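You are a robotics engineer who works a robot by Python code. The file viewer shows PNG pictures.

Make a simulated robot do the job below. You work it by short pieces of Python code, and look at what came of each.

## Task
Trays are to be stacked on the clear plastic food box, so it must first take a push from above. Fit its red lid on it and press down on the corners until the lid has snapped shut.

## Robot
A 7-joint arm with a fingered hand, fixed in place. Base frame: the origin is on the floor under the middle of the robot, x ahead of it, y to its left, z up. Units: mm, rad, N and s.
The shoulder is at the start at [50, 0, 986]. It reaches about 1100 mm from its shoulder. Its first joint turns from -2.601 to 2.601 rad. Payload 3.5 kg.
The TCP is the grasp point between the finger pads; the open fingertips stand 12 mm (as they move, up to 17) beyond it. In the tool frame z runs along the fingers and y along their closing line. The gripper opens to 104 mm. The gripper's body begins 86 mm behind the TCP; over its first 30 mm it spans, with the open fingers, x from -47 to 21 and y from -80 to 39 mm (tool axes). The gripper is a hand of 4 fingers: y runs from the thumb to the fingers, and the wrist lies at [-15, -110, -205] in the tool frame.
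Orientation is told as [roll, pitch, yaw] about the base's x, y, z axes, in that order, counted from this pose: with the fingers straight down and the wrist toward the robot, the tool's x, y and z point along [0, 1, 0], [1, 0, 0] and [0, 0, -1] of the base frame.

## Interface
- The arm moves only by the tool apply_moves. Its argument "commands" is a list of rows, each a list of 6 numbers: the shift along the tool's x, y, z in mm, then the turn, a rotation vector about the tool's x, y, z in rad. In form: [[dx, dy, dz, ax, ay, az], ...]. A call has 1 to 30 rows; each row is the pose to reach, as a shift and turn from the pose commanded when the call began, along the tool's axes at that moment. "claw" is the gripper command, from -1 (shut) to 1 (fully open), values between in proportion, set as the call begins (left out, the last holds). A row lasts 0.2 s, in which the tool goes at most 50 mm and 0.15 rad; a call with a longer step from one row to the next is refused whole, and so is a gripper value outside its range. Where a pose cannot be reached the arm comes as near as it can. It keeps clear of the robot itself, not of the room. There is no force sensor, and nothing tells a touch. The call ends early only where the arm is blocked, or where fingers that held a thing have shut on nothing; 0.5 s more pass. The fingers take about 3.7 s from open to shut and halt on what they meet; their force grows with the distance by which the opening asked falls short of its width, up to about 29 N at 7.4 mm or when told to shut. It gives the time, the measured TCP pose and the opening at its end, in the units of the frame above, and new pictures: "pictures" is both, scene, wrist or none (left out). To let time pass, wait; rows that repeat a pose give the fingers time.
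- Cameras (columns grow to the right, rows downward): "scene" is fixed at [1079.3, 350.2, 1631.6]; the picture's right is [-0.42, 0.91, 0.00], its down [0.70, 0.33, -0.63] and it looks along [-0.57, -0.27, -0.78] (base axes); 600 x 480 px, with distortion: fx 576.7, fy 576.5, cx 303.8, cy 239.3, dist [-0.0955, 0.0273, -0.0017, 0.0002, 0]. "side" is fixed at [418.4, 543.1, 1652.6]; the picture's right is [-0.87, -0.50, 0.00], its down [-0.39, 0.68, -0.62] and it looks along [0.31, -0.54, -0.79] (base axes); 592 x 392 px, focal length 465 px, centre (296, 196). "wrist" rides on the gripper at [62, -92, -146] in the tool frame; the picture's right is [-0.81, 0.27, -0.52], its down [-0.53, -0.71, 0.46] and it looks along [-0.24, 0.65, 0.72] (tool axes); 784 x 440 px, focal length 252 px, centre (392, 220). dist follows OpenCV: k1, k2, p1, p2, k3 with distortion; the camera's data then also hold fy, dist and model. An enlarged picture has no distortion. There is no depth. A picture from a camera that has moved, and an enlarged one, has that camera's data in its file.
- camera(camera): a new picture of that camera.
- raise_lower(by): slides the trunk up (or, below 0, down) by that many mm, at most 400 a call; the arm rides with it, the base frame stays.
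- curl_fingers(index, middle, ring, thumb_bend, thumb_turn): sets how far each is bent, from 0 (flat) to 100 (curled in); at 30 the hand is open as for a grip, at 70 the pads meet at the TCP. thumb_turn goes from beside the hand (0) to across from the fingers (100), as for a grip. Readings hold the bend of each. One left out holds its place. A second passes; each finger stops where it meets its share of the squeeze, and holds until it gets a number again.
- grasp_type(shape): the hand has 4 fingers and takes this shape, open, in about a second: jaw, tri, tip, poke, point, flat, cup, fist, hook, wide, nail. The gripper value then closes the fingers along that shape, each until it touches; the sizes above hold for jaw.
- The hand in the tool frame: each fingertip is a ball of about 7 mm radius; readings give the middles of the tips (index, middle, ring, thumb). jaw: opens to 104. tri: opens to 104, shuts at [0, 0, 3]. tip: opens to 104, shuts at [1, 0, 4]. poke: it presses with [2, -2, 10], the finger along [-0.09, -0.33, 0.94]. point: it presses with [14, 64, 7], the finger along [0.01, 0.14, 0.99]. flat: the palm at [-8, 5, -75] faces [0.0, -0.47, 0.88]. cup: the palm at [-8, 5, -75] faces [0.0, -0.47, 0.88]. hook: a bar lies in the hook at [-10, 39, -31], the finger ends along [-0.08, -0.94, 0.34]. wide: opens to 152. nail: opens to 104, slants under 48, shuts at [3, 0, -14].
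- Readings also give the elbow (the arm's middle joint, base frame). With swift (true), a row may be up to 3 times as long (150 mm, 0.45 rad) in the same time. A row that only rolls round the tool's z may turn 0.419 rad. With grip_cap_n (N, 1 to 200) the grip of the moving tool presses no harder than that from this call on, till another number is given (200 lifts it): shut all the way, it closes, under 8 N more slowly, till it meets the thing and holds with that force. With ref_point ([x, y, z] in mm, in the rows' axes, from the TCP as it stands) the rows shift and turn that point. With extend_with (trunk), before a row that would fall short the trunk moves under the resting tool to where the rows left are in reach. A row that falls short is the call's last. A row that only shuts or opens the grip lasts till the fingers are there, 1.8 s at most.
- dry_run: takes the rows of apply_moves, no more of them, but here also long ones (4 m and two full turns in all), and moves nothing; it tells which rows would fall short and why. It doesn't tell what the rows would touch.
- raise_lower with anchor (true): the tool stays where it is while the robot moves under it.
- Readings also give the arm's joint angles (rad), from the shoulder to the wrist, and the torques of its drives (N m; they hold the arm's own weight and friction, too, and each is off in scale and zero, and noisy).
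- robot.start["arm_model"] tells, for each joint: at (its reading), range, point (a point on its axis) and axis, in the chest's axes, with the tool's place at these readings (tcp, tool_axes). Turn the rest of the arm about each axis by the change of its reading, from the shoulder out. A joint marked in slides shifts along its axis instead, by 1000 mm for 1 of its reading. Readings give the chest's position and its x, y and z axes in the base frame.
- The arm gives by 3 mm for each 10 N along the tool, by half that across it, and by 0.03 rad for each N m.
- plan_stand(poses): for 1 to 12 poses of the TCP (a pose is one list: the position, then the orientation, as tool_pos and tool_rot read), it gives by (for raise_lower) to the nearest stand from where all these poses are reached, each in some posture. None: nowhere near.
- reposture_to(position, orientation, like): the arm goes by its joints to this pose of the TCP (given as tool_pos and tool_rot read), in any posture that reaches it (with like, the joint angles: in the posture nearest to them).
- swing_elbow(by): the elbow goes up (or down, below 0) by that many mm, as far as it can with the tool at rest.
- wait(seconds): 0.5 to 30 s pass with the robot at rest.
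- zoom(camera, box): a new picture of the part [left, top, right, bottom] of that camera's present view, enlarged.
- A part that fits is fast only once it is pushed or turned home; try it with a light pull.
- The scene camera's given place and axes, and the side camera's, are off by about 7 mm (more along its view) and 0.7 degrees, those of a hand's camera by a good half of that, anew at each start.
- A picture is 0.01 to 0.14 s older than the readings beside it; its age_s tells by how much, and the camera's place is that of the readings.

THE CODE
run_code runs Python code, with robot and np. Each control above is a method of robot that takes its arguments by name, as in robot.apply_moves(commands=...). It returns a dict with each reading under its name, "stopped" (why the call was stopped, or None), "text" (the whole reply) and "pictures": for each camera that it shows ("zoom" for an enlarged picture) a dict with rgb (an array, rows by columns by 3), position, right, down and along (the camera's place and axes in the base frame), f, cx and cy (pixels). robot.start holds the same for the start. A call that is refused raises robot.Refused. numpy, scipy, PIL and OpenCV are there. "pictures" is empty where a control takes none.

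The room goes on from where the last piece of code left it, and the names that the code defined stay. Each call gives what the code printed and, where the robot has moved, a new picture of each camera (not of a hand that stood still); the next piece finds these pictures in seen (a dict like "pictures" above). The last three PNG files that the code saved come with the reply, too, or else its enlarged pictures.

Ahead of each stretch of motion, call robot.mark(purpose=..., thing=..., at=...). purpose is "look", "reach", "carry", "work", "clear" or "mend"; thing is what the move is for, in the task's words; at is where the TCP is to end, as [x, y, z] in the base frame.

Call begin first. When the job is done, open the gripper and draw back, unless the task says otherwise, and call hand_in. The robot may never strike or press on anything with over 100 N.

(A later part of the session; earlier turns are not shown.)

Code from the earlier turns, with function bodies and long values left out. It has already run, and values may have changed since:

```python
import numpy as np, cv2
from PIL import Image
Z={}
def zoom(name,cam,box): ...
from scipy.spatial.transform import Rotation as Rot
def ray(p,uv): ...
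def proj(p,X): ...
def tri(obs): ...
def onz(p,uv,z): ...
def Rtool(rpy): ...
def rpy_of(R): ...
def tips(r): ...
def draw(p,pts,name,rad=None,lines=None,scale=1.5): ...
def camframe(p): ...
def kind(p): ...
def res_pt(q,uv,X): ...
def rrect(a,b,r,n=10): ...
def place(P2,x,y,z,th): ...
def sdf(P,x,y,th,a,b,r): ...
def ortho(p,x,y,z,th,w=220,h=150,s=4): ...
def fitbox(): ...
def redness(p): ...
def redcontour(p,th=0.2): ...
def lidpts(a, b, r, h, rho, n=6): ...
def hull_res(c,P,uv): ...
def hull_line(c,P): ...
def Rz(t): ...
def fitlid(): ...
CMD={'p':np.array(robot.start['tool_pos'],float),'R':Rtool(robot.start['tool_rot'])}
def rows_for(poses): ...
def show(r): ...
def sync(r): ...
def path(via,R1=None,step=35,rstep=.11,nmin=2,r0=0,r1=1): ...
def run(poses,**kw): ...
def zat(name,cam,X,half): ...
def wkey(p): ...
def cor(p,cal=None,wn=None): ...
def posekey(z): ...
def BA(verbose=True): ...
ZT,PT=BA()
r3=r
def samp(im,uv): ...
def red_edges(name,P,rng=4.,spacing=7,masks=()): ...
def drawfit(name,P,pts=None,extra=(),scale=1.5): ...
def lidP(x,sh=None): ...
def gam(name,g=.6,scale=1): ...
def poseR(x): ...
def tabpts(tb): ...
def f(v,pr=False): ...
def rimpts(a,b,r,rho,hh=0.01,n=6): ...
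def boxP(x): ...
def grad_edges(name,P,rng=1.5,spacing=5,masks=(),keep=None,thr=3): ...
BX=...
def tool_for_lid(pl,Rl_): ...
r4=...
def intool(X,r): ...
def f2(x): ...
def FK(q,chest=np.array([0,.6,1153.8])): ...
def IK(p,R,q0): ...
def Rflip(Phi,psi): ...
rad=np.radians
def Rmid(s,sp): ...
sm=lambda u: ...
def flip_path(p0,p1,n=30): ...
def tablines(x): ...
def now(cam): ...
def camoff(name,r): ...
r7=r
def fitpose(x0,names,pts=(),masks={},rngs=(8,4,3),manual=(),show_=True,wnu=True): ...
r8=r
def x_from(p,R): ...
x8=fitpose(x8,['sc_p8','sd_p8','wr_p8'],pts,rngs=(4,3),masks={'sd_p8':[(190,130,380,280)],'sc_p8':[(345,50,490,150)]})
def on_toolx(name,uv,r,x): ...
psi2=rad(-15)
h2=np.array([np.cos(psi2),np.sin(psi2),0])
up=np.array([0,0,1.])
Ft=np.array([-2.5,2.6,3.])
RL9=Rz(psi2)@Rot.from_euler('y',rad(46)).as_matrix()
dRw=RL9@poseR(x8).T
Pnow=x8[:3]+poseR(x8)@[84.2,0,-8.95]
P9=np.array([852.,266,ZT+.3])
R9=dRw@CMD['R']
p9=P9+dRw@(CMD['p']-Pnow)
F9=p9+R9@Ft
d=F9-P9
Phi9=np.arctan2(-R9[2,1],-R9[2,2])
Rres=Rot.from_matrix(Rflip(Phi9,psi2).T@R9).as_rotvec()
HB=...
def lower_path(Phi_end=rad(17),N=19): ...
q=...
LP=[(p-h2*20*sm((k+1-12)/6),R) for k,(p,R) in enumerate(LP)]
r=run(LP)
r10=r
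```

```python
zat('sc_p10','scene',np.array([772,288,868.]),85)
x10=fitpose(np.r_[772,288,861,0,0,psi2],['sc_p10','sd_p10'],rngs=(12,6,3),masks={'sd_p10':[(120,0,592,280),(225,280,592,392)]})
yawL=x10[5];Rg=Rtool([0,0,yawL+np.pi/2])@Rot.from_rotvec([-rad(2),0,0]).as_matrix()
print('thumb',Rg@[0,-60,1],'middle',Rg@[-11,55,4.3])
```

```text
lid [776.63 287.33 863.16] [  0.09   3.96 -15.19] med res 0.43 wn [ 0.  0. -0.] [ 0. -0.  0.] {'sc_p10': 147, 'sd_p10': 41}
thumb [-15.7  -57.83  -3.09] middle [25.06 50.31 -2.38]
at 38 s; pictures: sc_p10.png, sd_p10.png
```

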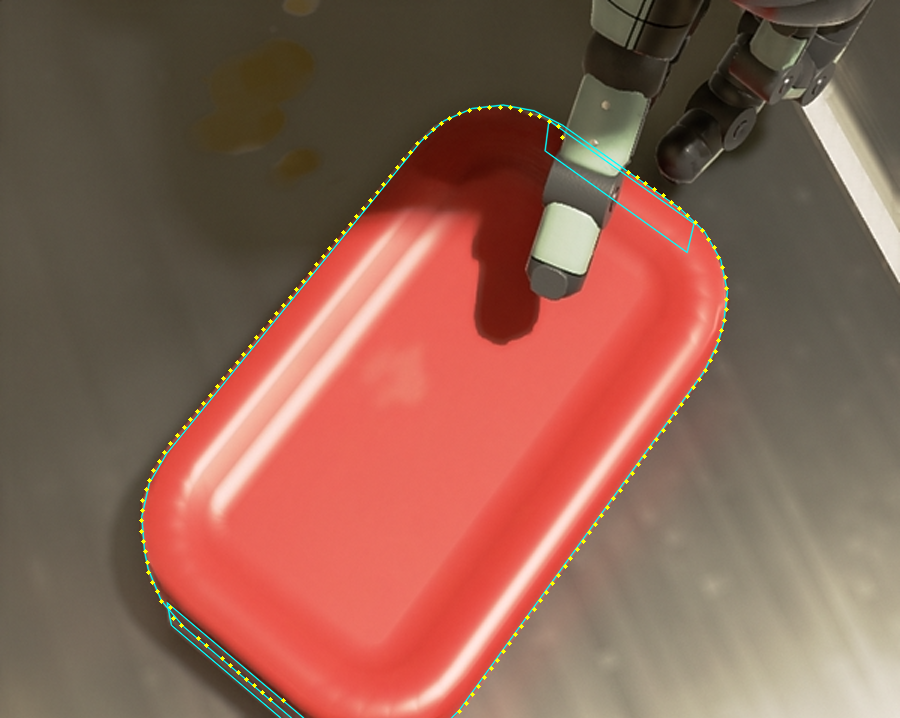

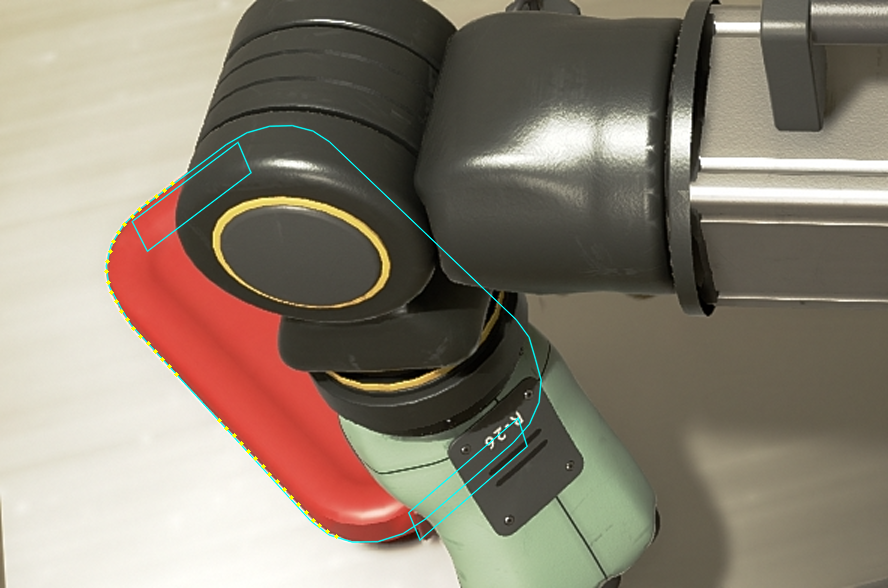

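```python
g2=np.array([777.,287.3,865])+Rg@[4,0,0]
robot.mark(purpose='reach',thing='red lid',at=[float(v) for v in g2])
ps=path([CMD['p']+[0,0,75],[g2[0],g2[1],915]],Rg,step=30,rstep=.14,r0=.05)
print(len(ps),np.array([[(p+R@t)[2]-7 for t in np.array(r10['fingertips'])[[0,3]]]+[p[0]] for p,R in ps]).T)
d=robot.dry_run(commands=rows_for(ps));print(d['text'])
if 'would fall short' not in d['text']:
    r=run(ps)
    r=robot.grasp_type(shape='wide');show(r);r11=r
    now('wrist')
    zat('sc_p11','scene',np.array([777,287,868.]),85);zat('sd_p11','side',np.array([777,287,868.]),75);zoom('wr_p11','wrist',[160,170,600,417])
    for k in('sc_p11','sd_p11','wr_p11'): drawfit(k,lidP(np.r_[777,287.3,861,0,0,yawL]),None,tablines(np.r_[777,287.3,861,0,0,yawL]))
```

```text
16 [[867.29 873.01 879.96 887.84 896.04 903.6  909.36 912.78 914.14 914.02
  912.95 911.34 909.5  907.67 906.06 904.83]
 [906.96 912.26 918.18 924.64 931.04 936.39 939.59 940.18 938.55 935.41
  931.4  927.06 922.8  918.94 915.73 913.39]
 [677.91 678.31 679.34 681.48 685.35 691.48 699.87 709.72 720.07 730.3
  740.03 748.99 756.97 763.78 769.23 773.14]]
every row is in reach
fingertips at the last pose, as now bent (base frame): [[767.0, 288.0, 912.0], [787.0, 287.0, 913.0], [797.0, 274.0, 980.0], [767.0, 212.0, 920.0]]
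t 41.8 stopped None pos [772.5, 288.1, 915.3] rot [0.005, -0.031, 1.305] w 63.0 | cmd [773.14 288.35 915.  ] [0.0, -0.0349, 1.3057]
  bend [71.0, 71.0, 100.0, 0.0, 100.0] tips [[7.3, -1.2, 3.6], [-13.3, 3.6, 2.3], [-25.9, -4.9, -65.7], [-11.3, -75.6, -8.0]]
  q [-0.236, 1.518, 0.164, 0.164, 0.628, -1.223, -1.197] tau [1.03, 23.82, 1.56, -1.97, 0.48, 0.14, -0.34] chest [1.0, 0.4, 1154.6]
t 42.7 stopped None pos [772.6, 288.4, 915.5] rot [0.005, -0.031, 1.307] w 148.8 | cmd [773.14 288.35 915.  ] [0.0, -0.0349, 1.3057]
  bend [18.0, 18.0, 18.0, 0.0, 100.0] tips [[7.1, 79.8, -11.1], [-13.3, 81.4, -11.2], [-27.8, 77.7, -13.0], [-1.2, -82.4, -15.6]]
  q [-0.236, 1.518, 0.164, 0.164, 0.628, -1.223, -1.199] tau [1.21, 23.83, 0.85, -2.67, 0.59, 0.14, -0.39] chest [1.1, 0.4, 1154.6]
wr_p11 (440, 784, 3) {'position': array([ 686.2,  209. , 1057.9]), 'right': array([0.85, 0.04, 0.52]), 'down': array([ 0.33, -0.81, -0.48]), 'along': array([ 0.41,  0.58, -0.7 ]), 'f': 448.2, 'cx': 413.4, 'cy': 89.1, 'age_s': 0.124}
at 43 s; pictures: scene, wrist, side, sc_p11.png, sd_p11.png, wr_p11.png
```

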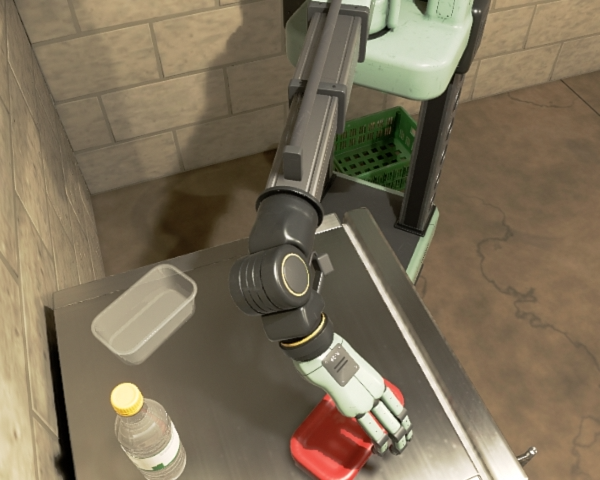

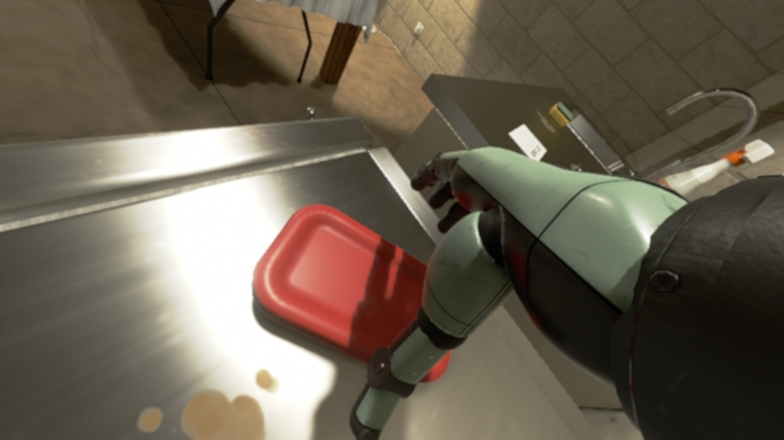

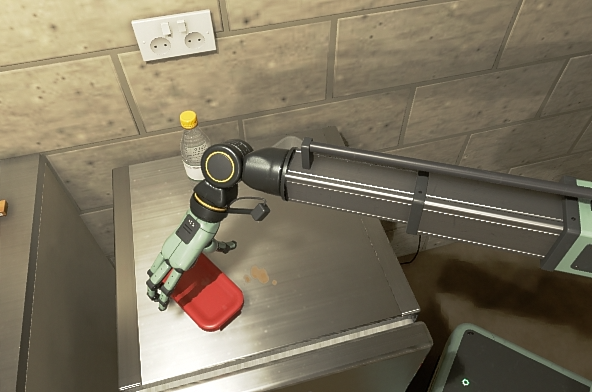

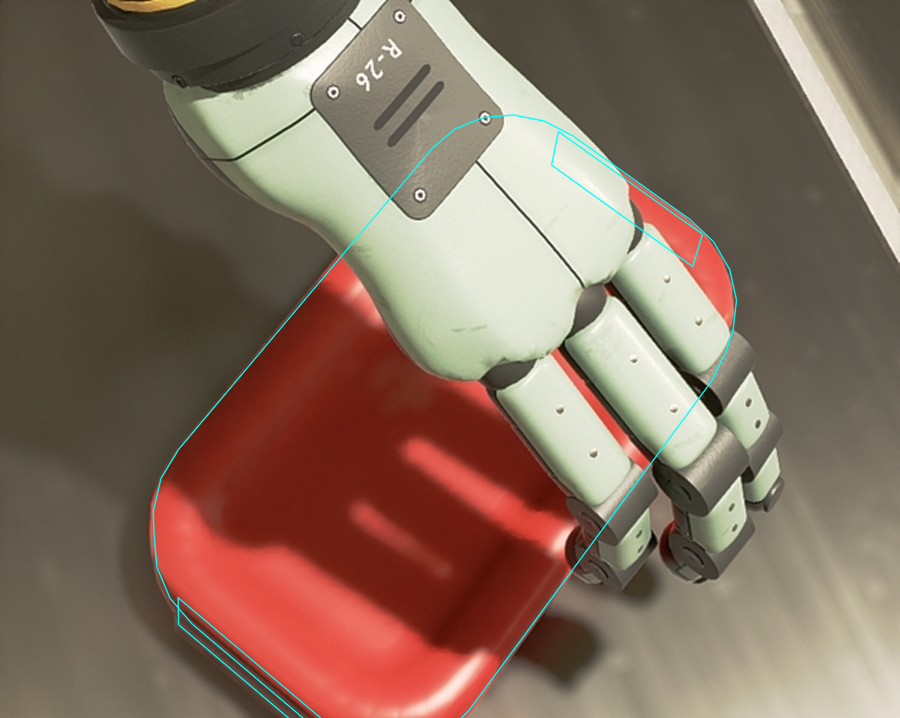

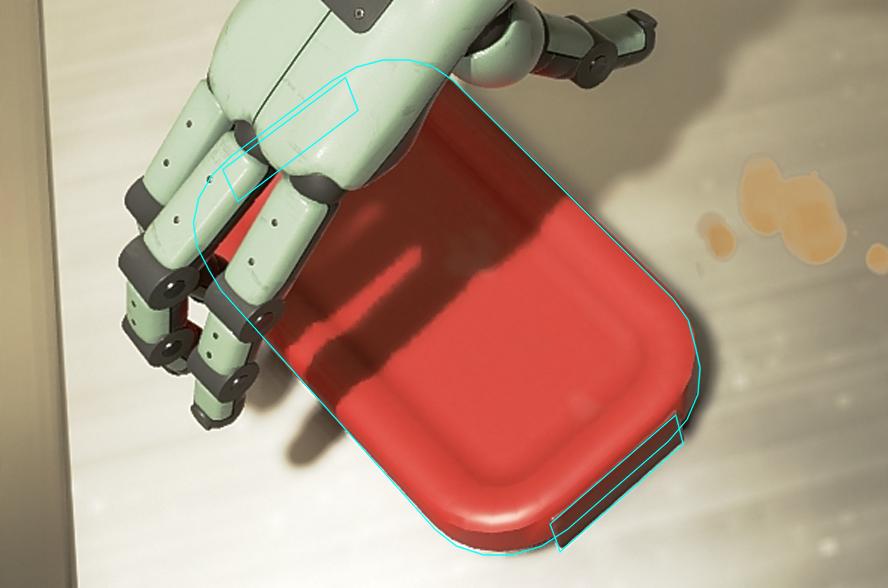

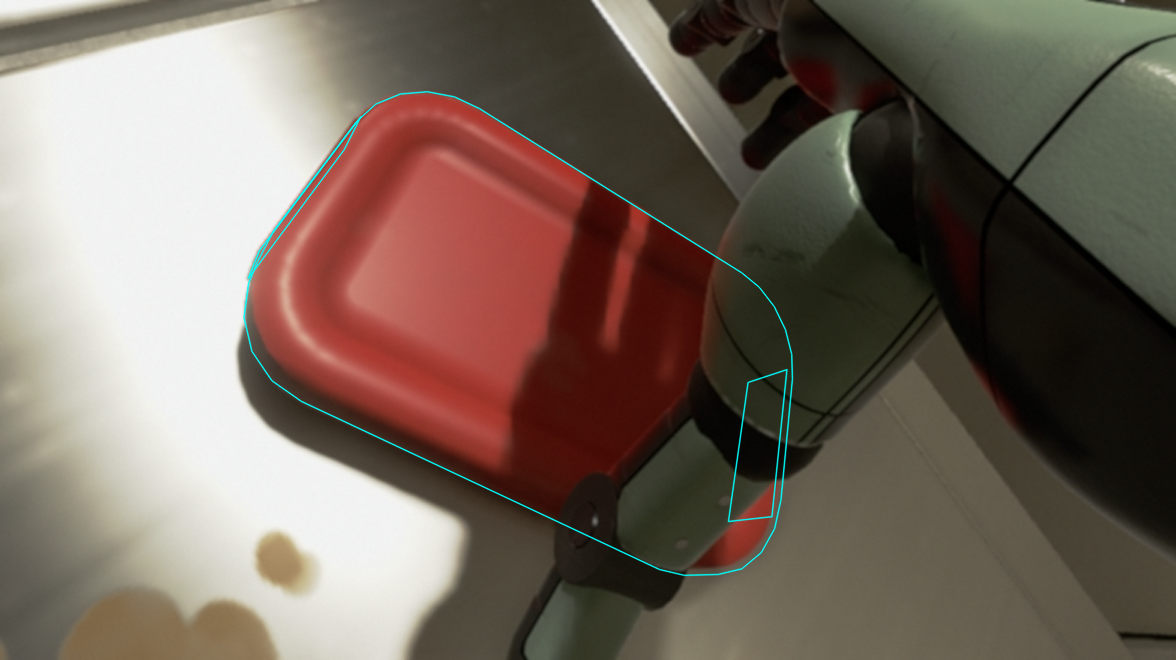

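```python
g2=np.array([777.3,287.3,864.8])+Rtool([0,0,yawL+np.pi/2])@[4,2.5,0]
r=run(path([g2],step=13),claw=0.6)
r=run([(g2,Rg)],claw=-1,grip_cap_n=5);r12=r
def look(tag,c,hf=(85,75)):
    zat('sc_p'+tag,'scene',c,hf[0]);zat('sd_p'+tag,'side',c,hf[1])
    Z['wr_p'+tag]=robot.zoom(camera='wrist',box=[160,155,600,402])['pictures']['zoom']
    return ['sc_p'+tag,'sd_p'+tag,'wr_p'+tag]
x11=np.r_[777.3,287.3,861,0,0,yawL]
for k in look('12',np.array([777,287,868.])): draw(cor(Z[k]),tips(r12),k,7,lines=[hull_line(cor(Z[k]),lidP(x11))])
```

```text
t 44.5 stopped None pos [775.7, 290.0, 863.9] rot [0.005, -0.031, 1.307] w 123.7 | cmd [774.09 290.76 864.8 ] [0.0, -0.0349, 1.3057]
  bend [27.0, 26.0, 24.0, 1.0, 100.0] tips [[6.2, 66.8, -2.3], [-11.0, 67.1, -0.8], [-26.8, 69.9, -5.2], [0.2, -67.6, -3.1]]
  q [-0.239, 1.45, 0.168, 0.168, 0.644, -1.168, -1.239] tau [1.05, 23.73, -1.53, -4.69, 0.51, 0.09, -0.39] chest [1.0, 0.4, 1154.6]
t 46.4 stopped None pos [775.6, 289.8, 864.3] rot [0.003, -0.034, 1.307] w 90.7 | cmd [774.09 290.76 864.8 ] [0.0, -0.0349, 1.3057]
  bend [33.0, 35.0, 36.0, 36.0, 97.0] tips [[6.1, 56.2, 2.8], [-10.7, 51.8, 2.7], [-27.8, 52.5, 0.5], [1.4, -56.8, 2.1]]
  q [-0.237, 1.452, 0.168, 0.168, 0.644, -1.169, -1.239] tau [0.69, 22.98, -0.8, -3.61, 0.41, 0.05, -0.38] chest [0.9, 0.3, 1154.6]
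at 46 s; pictures: scene, wrist, side, sc_p12.png, sd_p12.png, wr_p12.png
```

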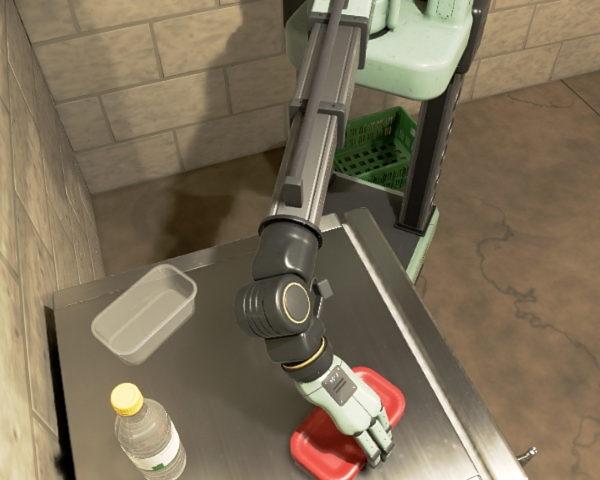

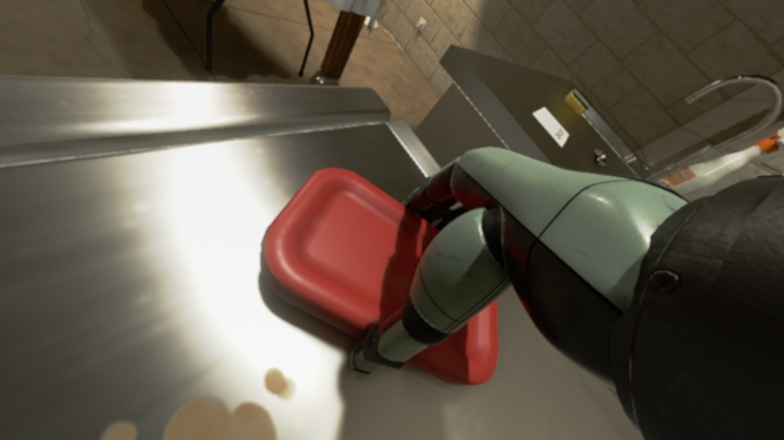

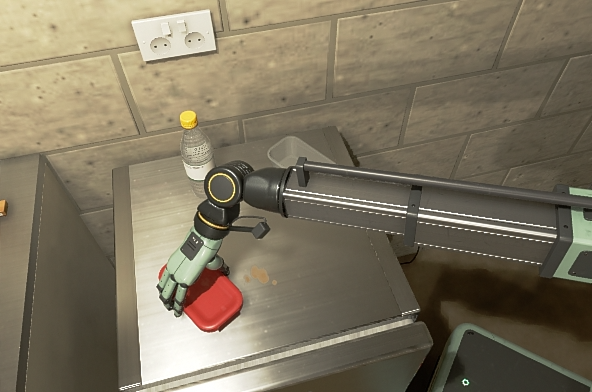

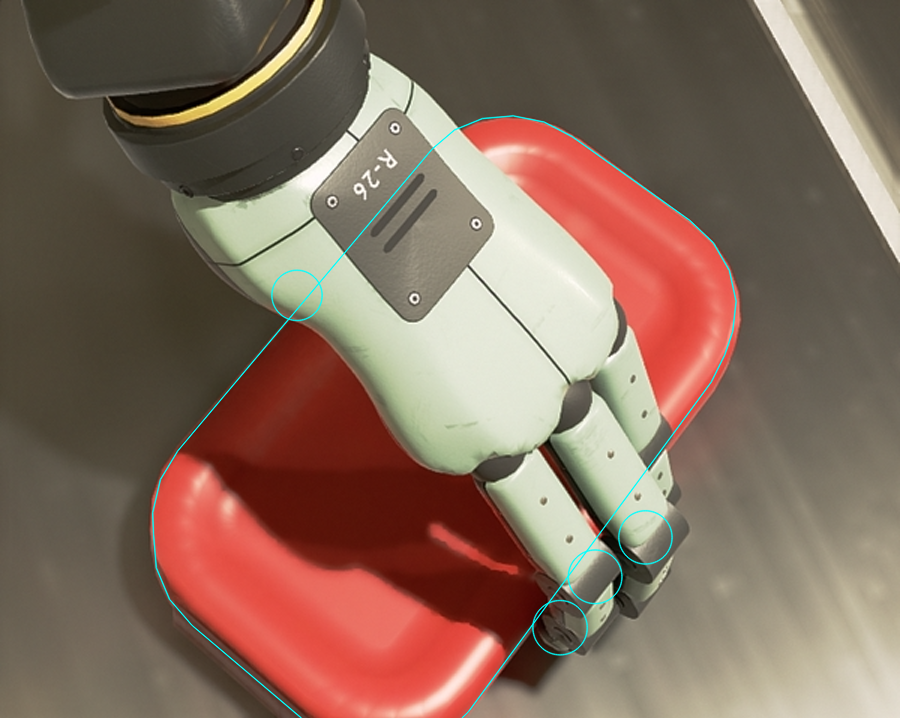

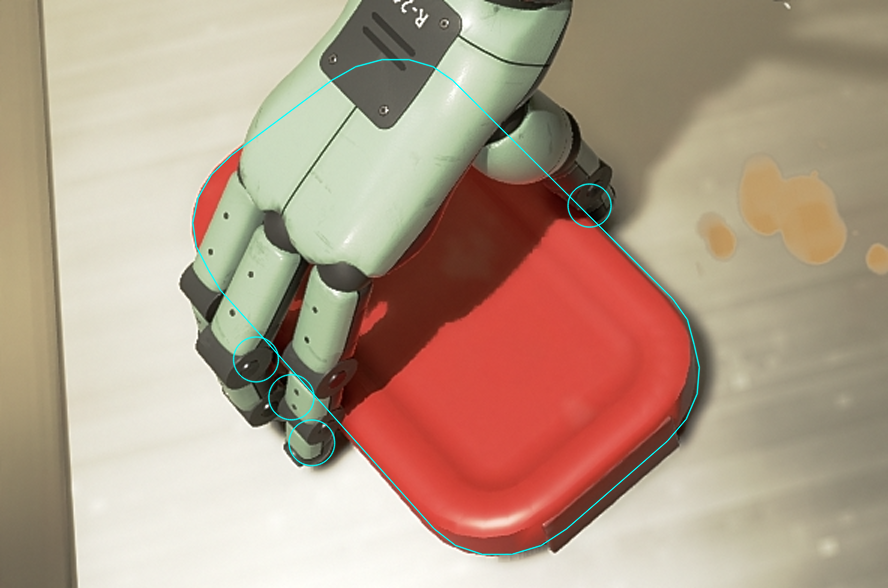

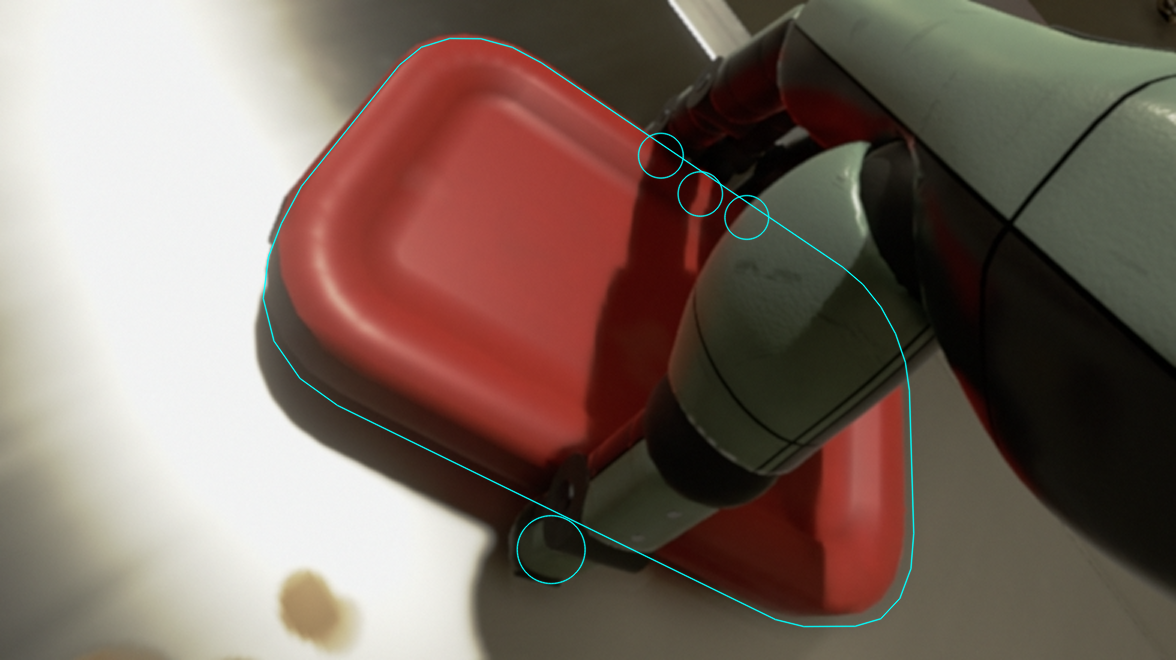

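```python
robot.mark(purpose='carry',thing='red lid',at=[748,-50,905])
r=run(path([g2+[0,0,13]],step=6));r13=r
ks=look('13',np.array([777,287,880.]))
def diff(a,b,name='d'):
    a=Z[a]['rgb'].astype(int);b=Z[b]['rgb'].astype(int)
    Image.fromarray(cv2.resize(np.clip(128+2*(b-a),0,255).astype(np.uint8),None,fx=1.5,fy=1.5)).save(name+'.png')
diff('wr_p12','wr_p13');gam('sd_p13',.8,1.5);gam('wr_p13',.7,1.5)
```

```text
t 47.5 stopped None pos [774.5, 290.0, 878.5] rot [0.003, -0.034, 1.304] w 90.7 | cmd [774.09 290.76 877.8 ] [0.0, -0.0349, 1.3057]
  bend [33.0, 35.0, 35.0, 36.0, 97.0] tips [[6.1, 56.2, 2.8], [-10.7, 51.8, 2.7], [-28.2, 51.9, -0.2], [-0.8, -56.9, 2.0]]
  q [-0.237, 1.468, 0.168, 0.168, 0.639, -1.182, -1.229] tau [1.05, 24.19, -0.86, -3.85, 0.55, -0.02, -0.35] chest [1.1, 0.4, 1154.6]
at 47 s; pictures: scene, wrist, side, d.png, sd_p13.png, wr_p13.png
```

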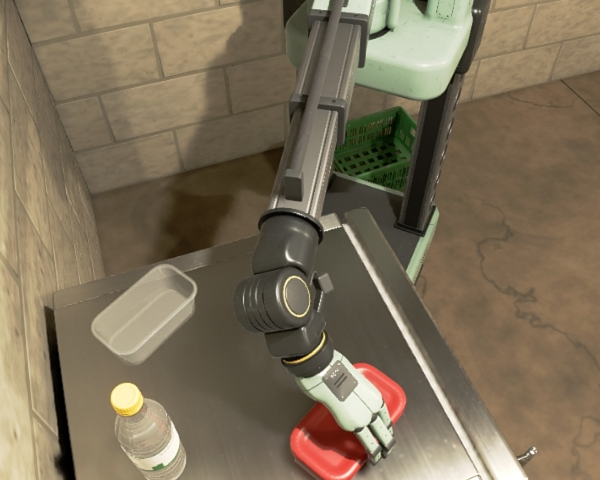

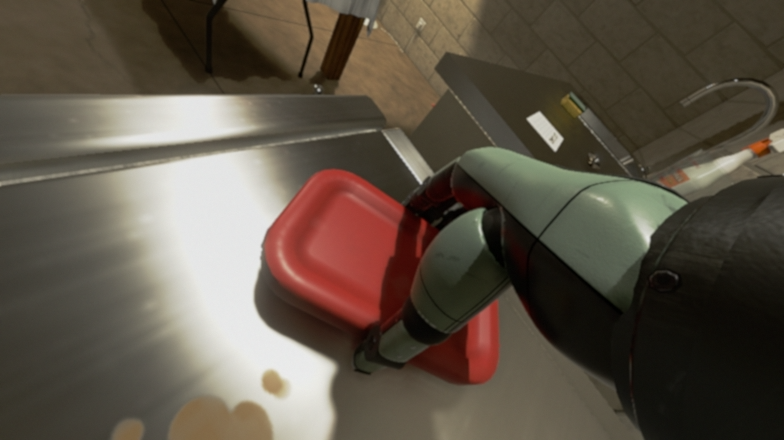

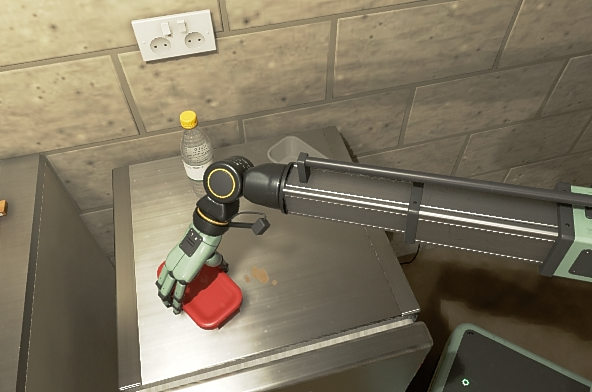

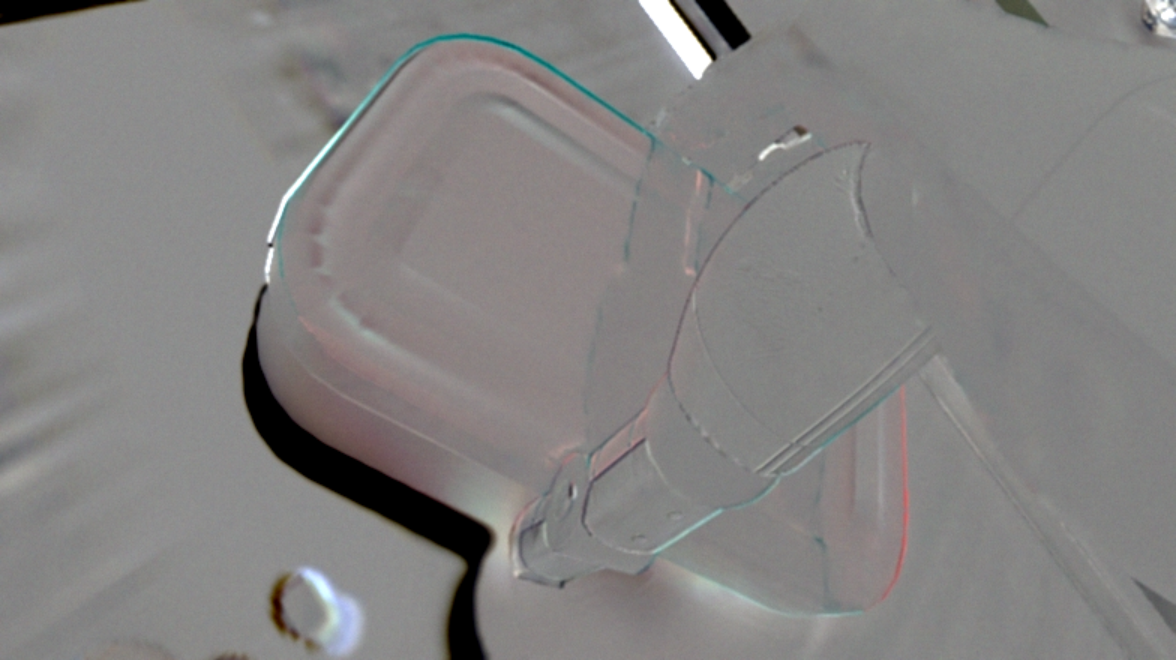

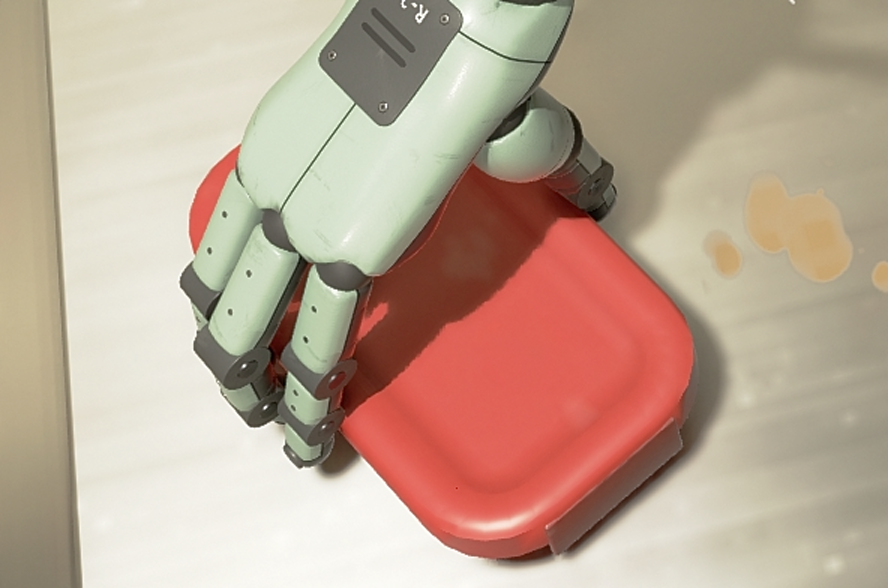

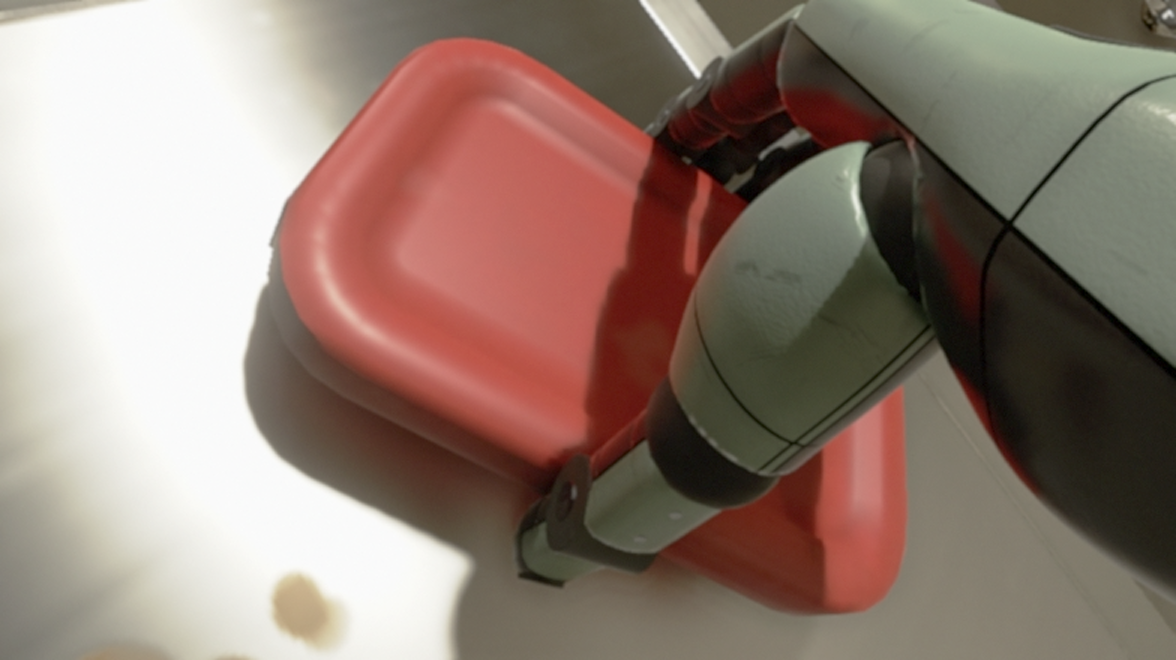

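```python
r=run(path([[755,135,884]],step=28));r14=r
ks=look('14',np.array([758,133,886.]))
diff('wr_p13','wr_p14');gam('sd_p14',.8,1.5);gam('sc_p14',.8,1.5)
```

```text
t 49.6 stopped None pos [755.0, 134.9, 884.6] rot [0.004, -0.035, 1.305] w 90.9 | cmd [755. 135. 884.] [0.0, -0.0349, 1.3057]
  bend [33.0, 35.0, 35.0, 36.0, 98.0] tips [[6.1, 56.2, 2.8], [-10.7, 52.7, 3.8], [-26.7, 53.6, 0.3], [-0.8, -56.9, 2.0]]
  q [-0.024, 1.471, 0.147, 0.147, 0.674, -1.314, -1.405] tau [1.25, 22.88, -0.76, -3.62, 0.5, -0.18, -0.34] chest [1.1, 0.2, 1154.6]
at 50 s; pictures: scene, wrist, side, d.png, sd_p14.png, sc_p14.png
```

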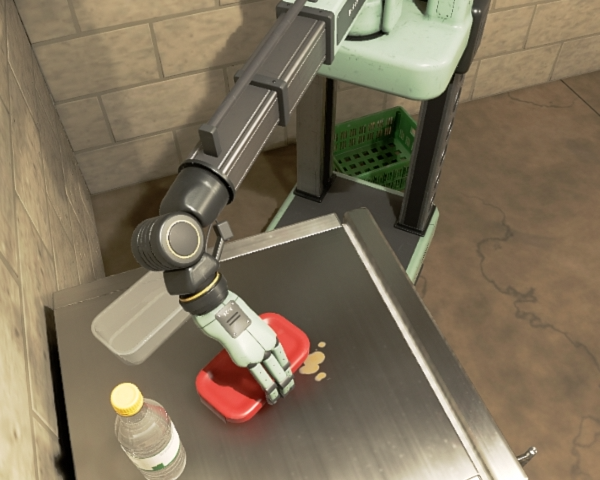

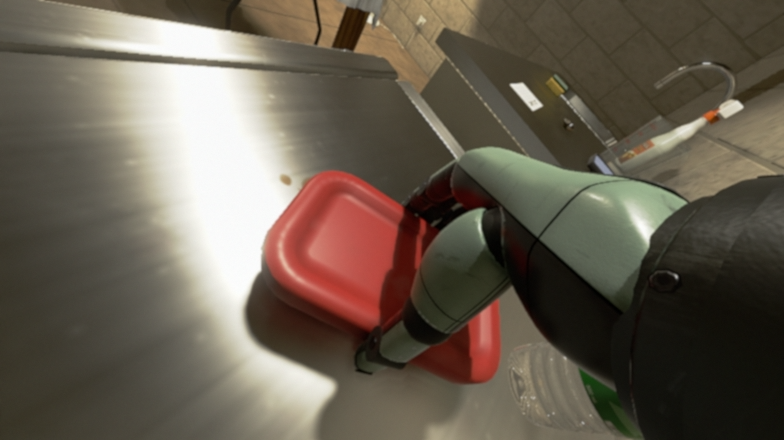

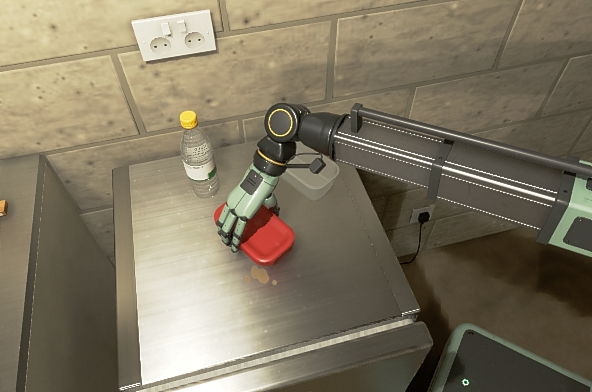

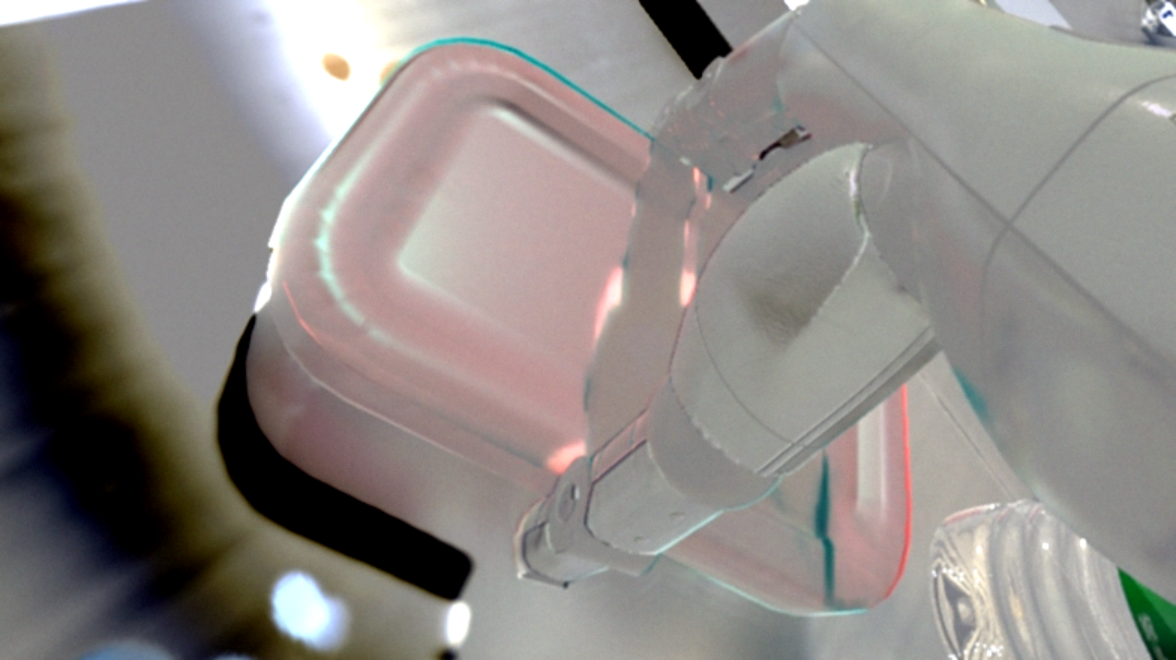

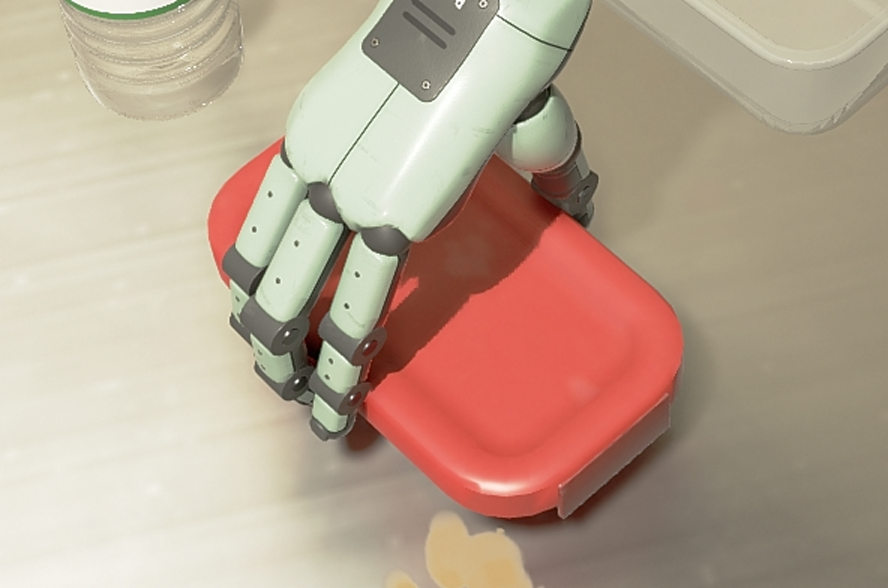

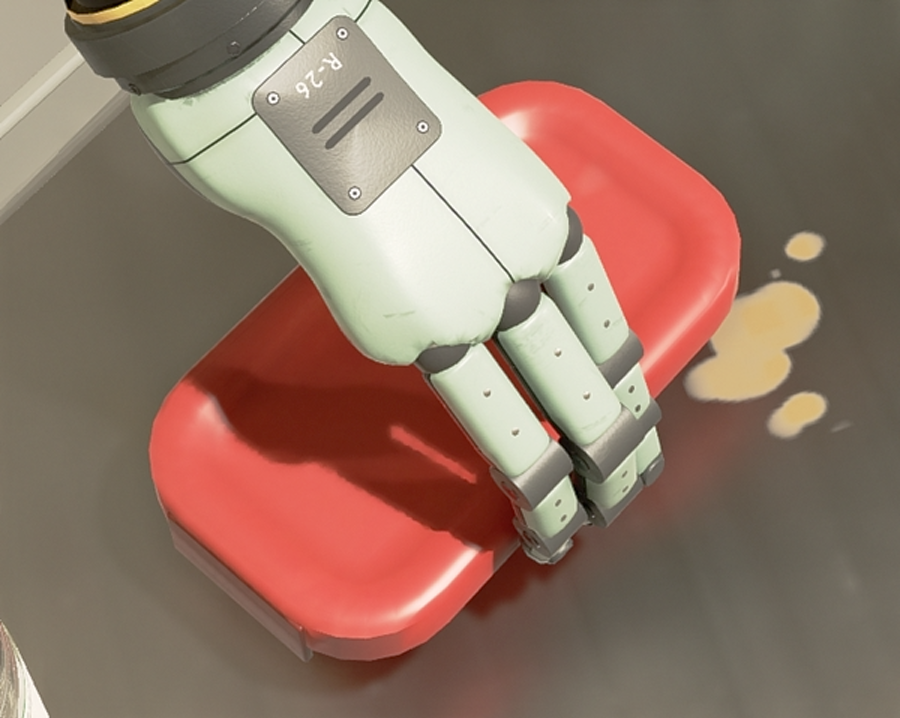

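```python
s=1/1.5
pts=[('sd_p14',0,(558*s,488*s)),('sd_p14',1,(668*s,395*s)),('sd_p14',2,(562*s,519*s)),('sd_p14',3,(670*s,425*s)),
     ('sc_p14',4,(300*s,629*s)),('sc_p14',5,(168*s,520*s)),('sc_p14',6,(305*s,660*s)),('sc_p14',7,(175*s,547*s))]
x14=fitpose(np.r_[758,133,880,0,0,yawL],ks,pts,rngs=(4,3),masks={'sd_p14':[(145,170,250,290),(365,255,460,350)],'sc_p14':[(105,340,215,450),(320,250,440,390)],'wr_p14':[(150,120,440,400)]})
print((tips(r14)-x14[:3])@poseR(x14))
```

```text
lid [758.41 133.35 879.76] [ -1.54  -0.97 -15.51] med res 0.16 wn [-0.38  1.15 -1.58] [ 0.03  0.02 -0.03] {'sc_p14': 74, 'sd_p14': 55, 'wr_p14': 79}
[[-10.02  56.68   5.72]
 [  6.77  53.34   4.16]
 [ 22.84  54.11   7.37]
 [ -2.62 -56.21  -0.62]]
at 50 s; pictures: sc_p14.png, sd_p14.png, wr_p14.png
```

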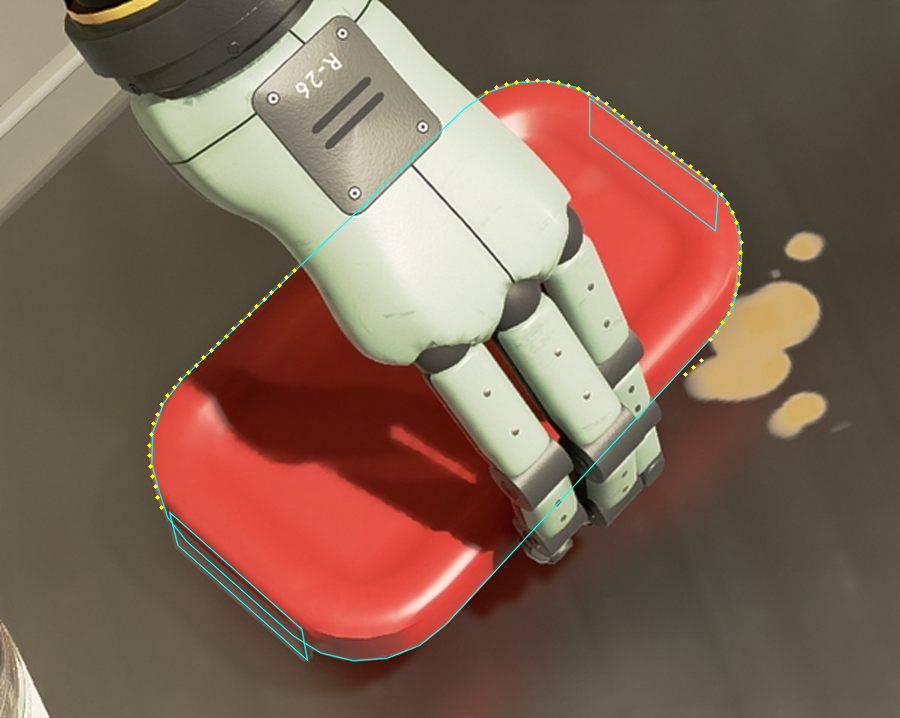

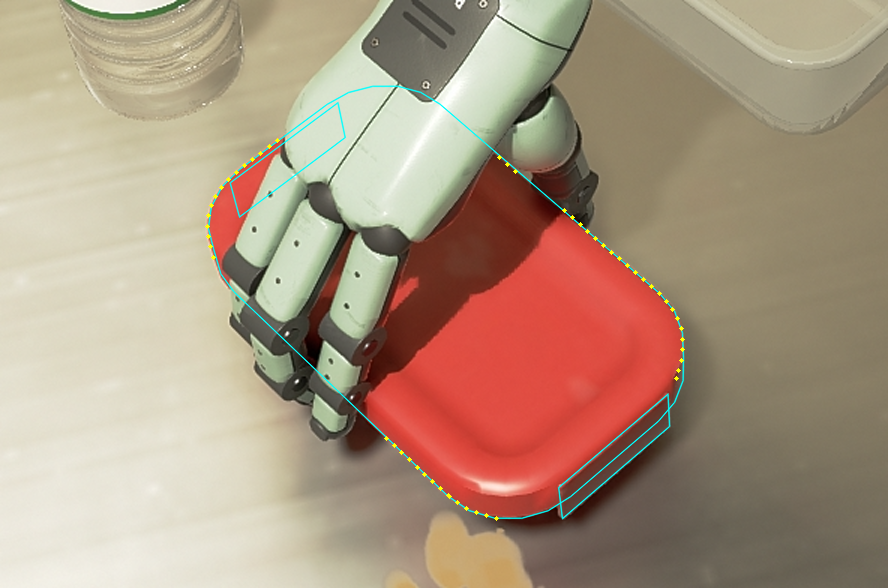

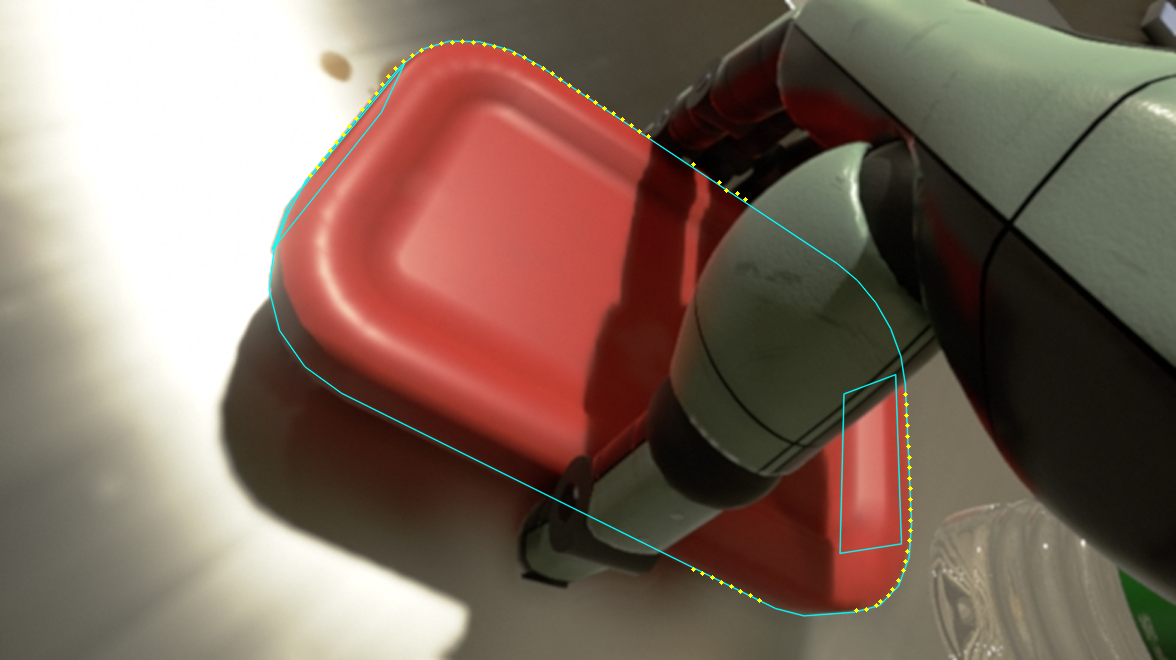

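```python
def cmd_for(xnow,pl,RL):
    dR=RL@poseR(xnow).T
    return np.array(pl)+dR@(CMD['p']-xnow[:3]),dR@CMD['R']
ph,Rh=cmd_for(x14,[BX[0],BX[1],929],Rz(BX[3]-rad(.3)))
ps=path([[754,130,950],[ph[0],ph[1]+15,955],ph],Rh,step=30)
print(np.array([p for p,_ in ps]))
d=robot.dry_run(commands=rows_for(ps));print(d['text'])
if 'would fall short' not in d['text']:
    r=run(ps);r15=r
    ks=look('15',np.array([BX[0],BX[1],918.]),(75,60))
    x15=np.r_[BX[0],BX[1],929,0,0,BX[3]]
    for k in ks: drawfit(k,lidP(x15),None,tablines(x15)+[hull_line(cor(Z[k]),boxP(BX))])
```

```text
[[754.78 133.18 896.77]
 [754.31 126.62 915.01]
 [753.52 111.18 933.61]
 [752.48  86.83 946.32]
 [751.37  58.17 951.86]
 [750.31  28.95 952.76]
 [749.34   1.36 951.65]
 [748.57 -22.71 948.11]
 [748.07 -40.98 941.61]
 [747.93 -50.72 933.32]]
every row is in reach
fingertips at the last pose, as now bent (base frame): [[756.0, 5.0, 934.0], [772.0, -3.0, 932.0], [788.0, -6.0, 936.0], [734.0, -106.0, 928.0]]
t 52.0 stopped None pos [748.4, -52.8, 934.6] rot [0.015, -0.062, 1.325] w 90.9 | cmd [747.93 -50.72 933.32] [0.0168, -0.0618, 1.3246]
  bend [33.0, 35.0, 35.0, 36.0, 98.0] tips [[6.1, 56.2, 2.8], [-10.7, 52.7, 3.8], [-26.6, 52.3, 0.8], [-0.8, -56.9, 2.0]]
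  q [0.251, 1.539, 0.154, 0.154, 0.709, -1.56, -1.587] tau [1.02, 22.44, 1.86, -1.63, 0.52, -0.26, -0.39] chest [-0.6, 1.2, 1154.7]
at 52 s; pictures: scene, wrist, side, sc_p15.png, sd_p15.png, wr_p15.png
```

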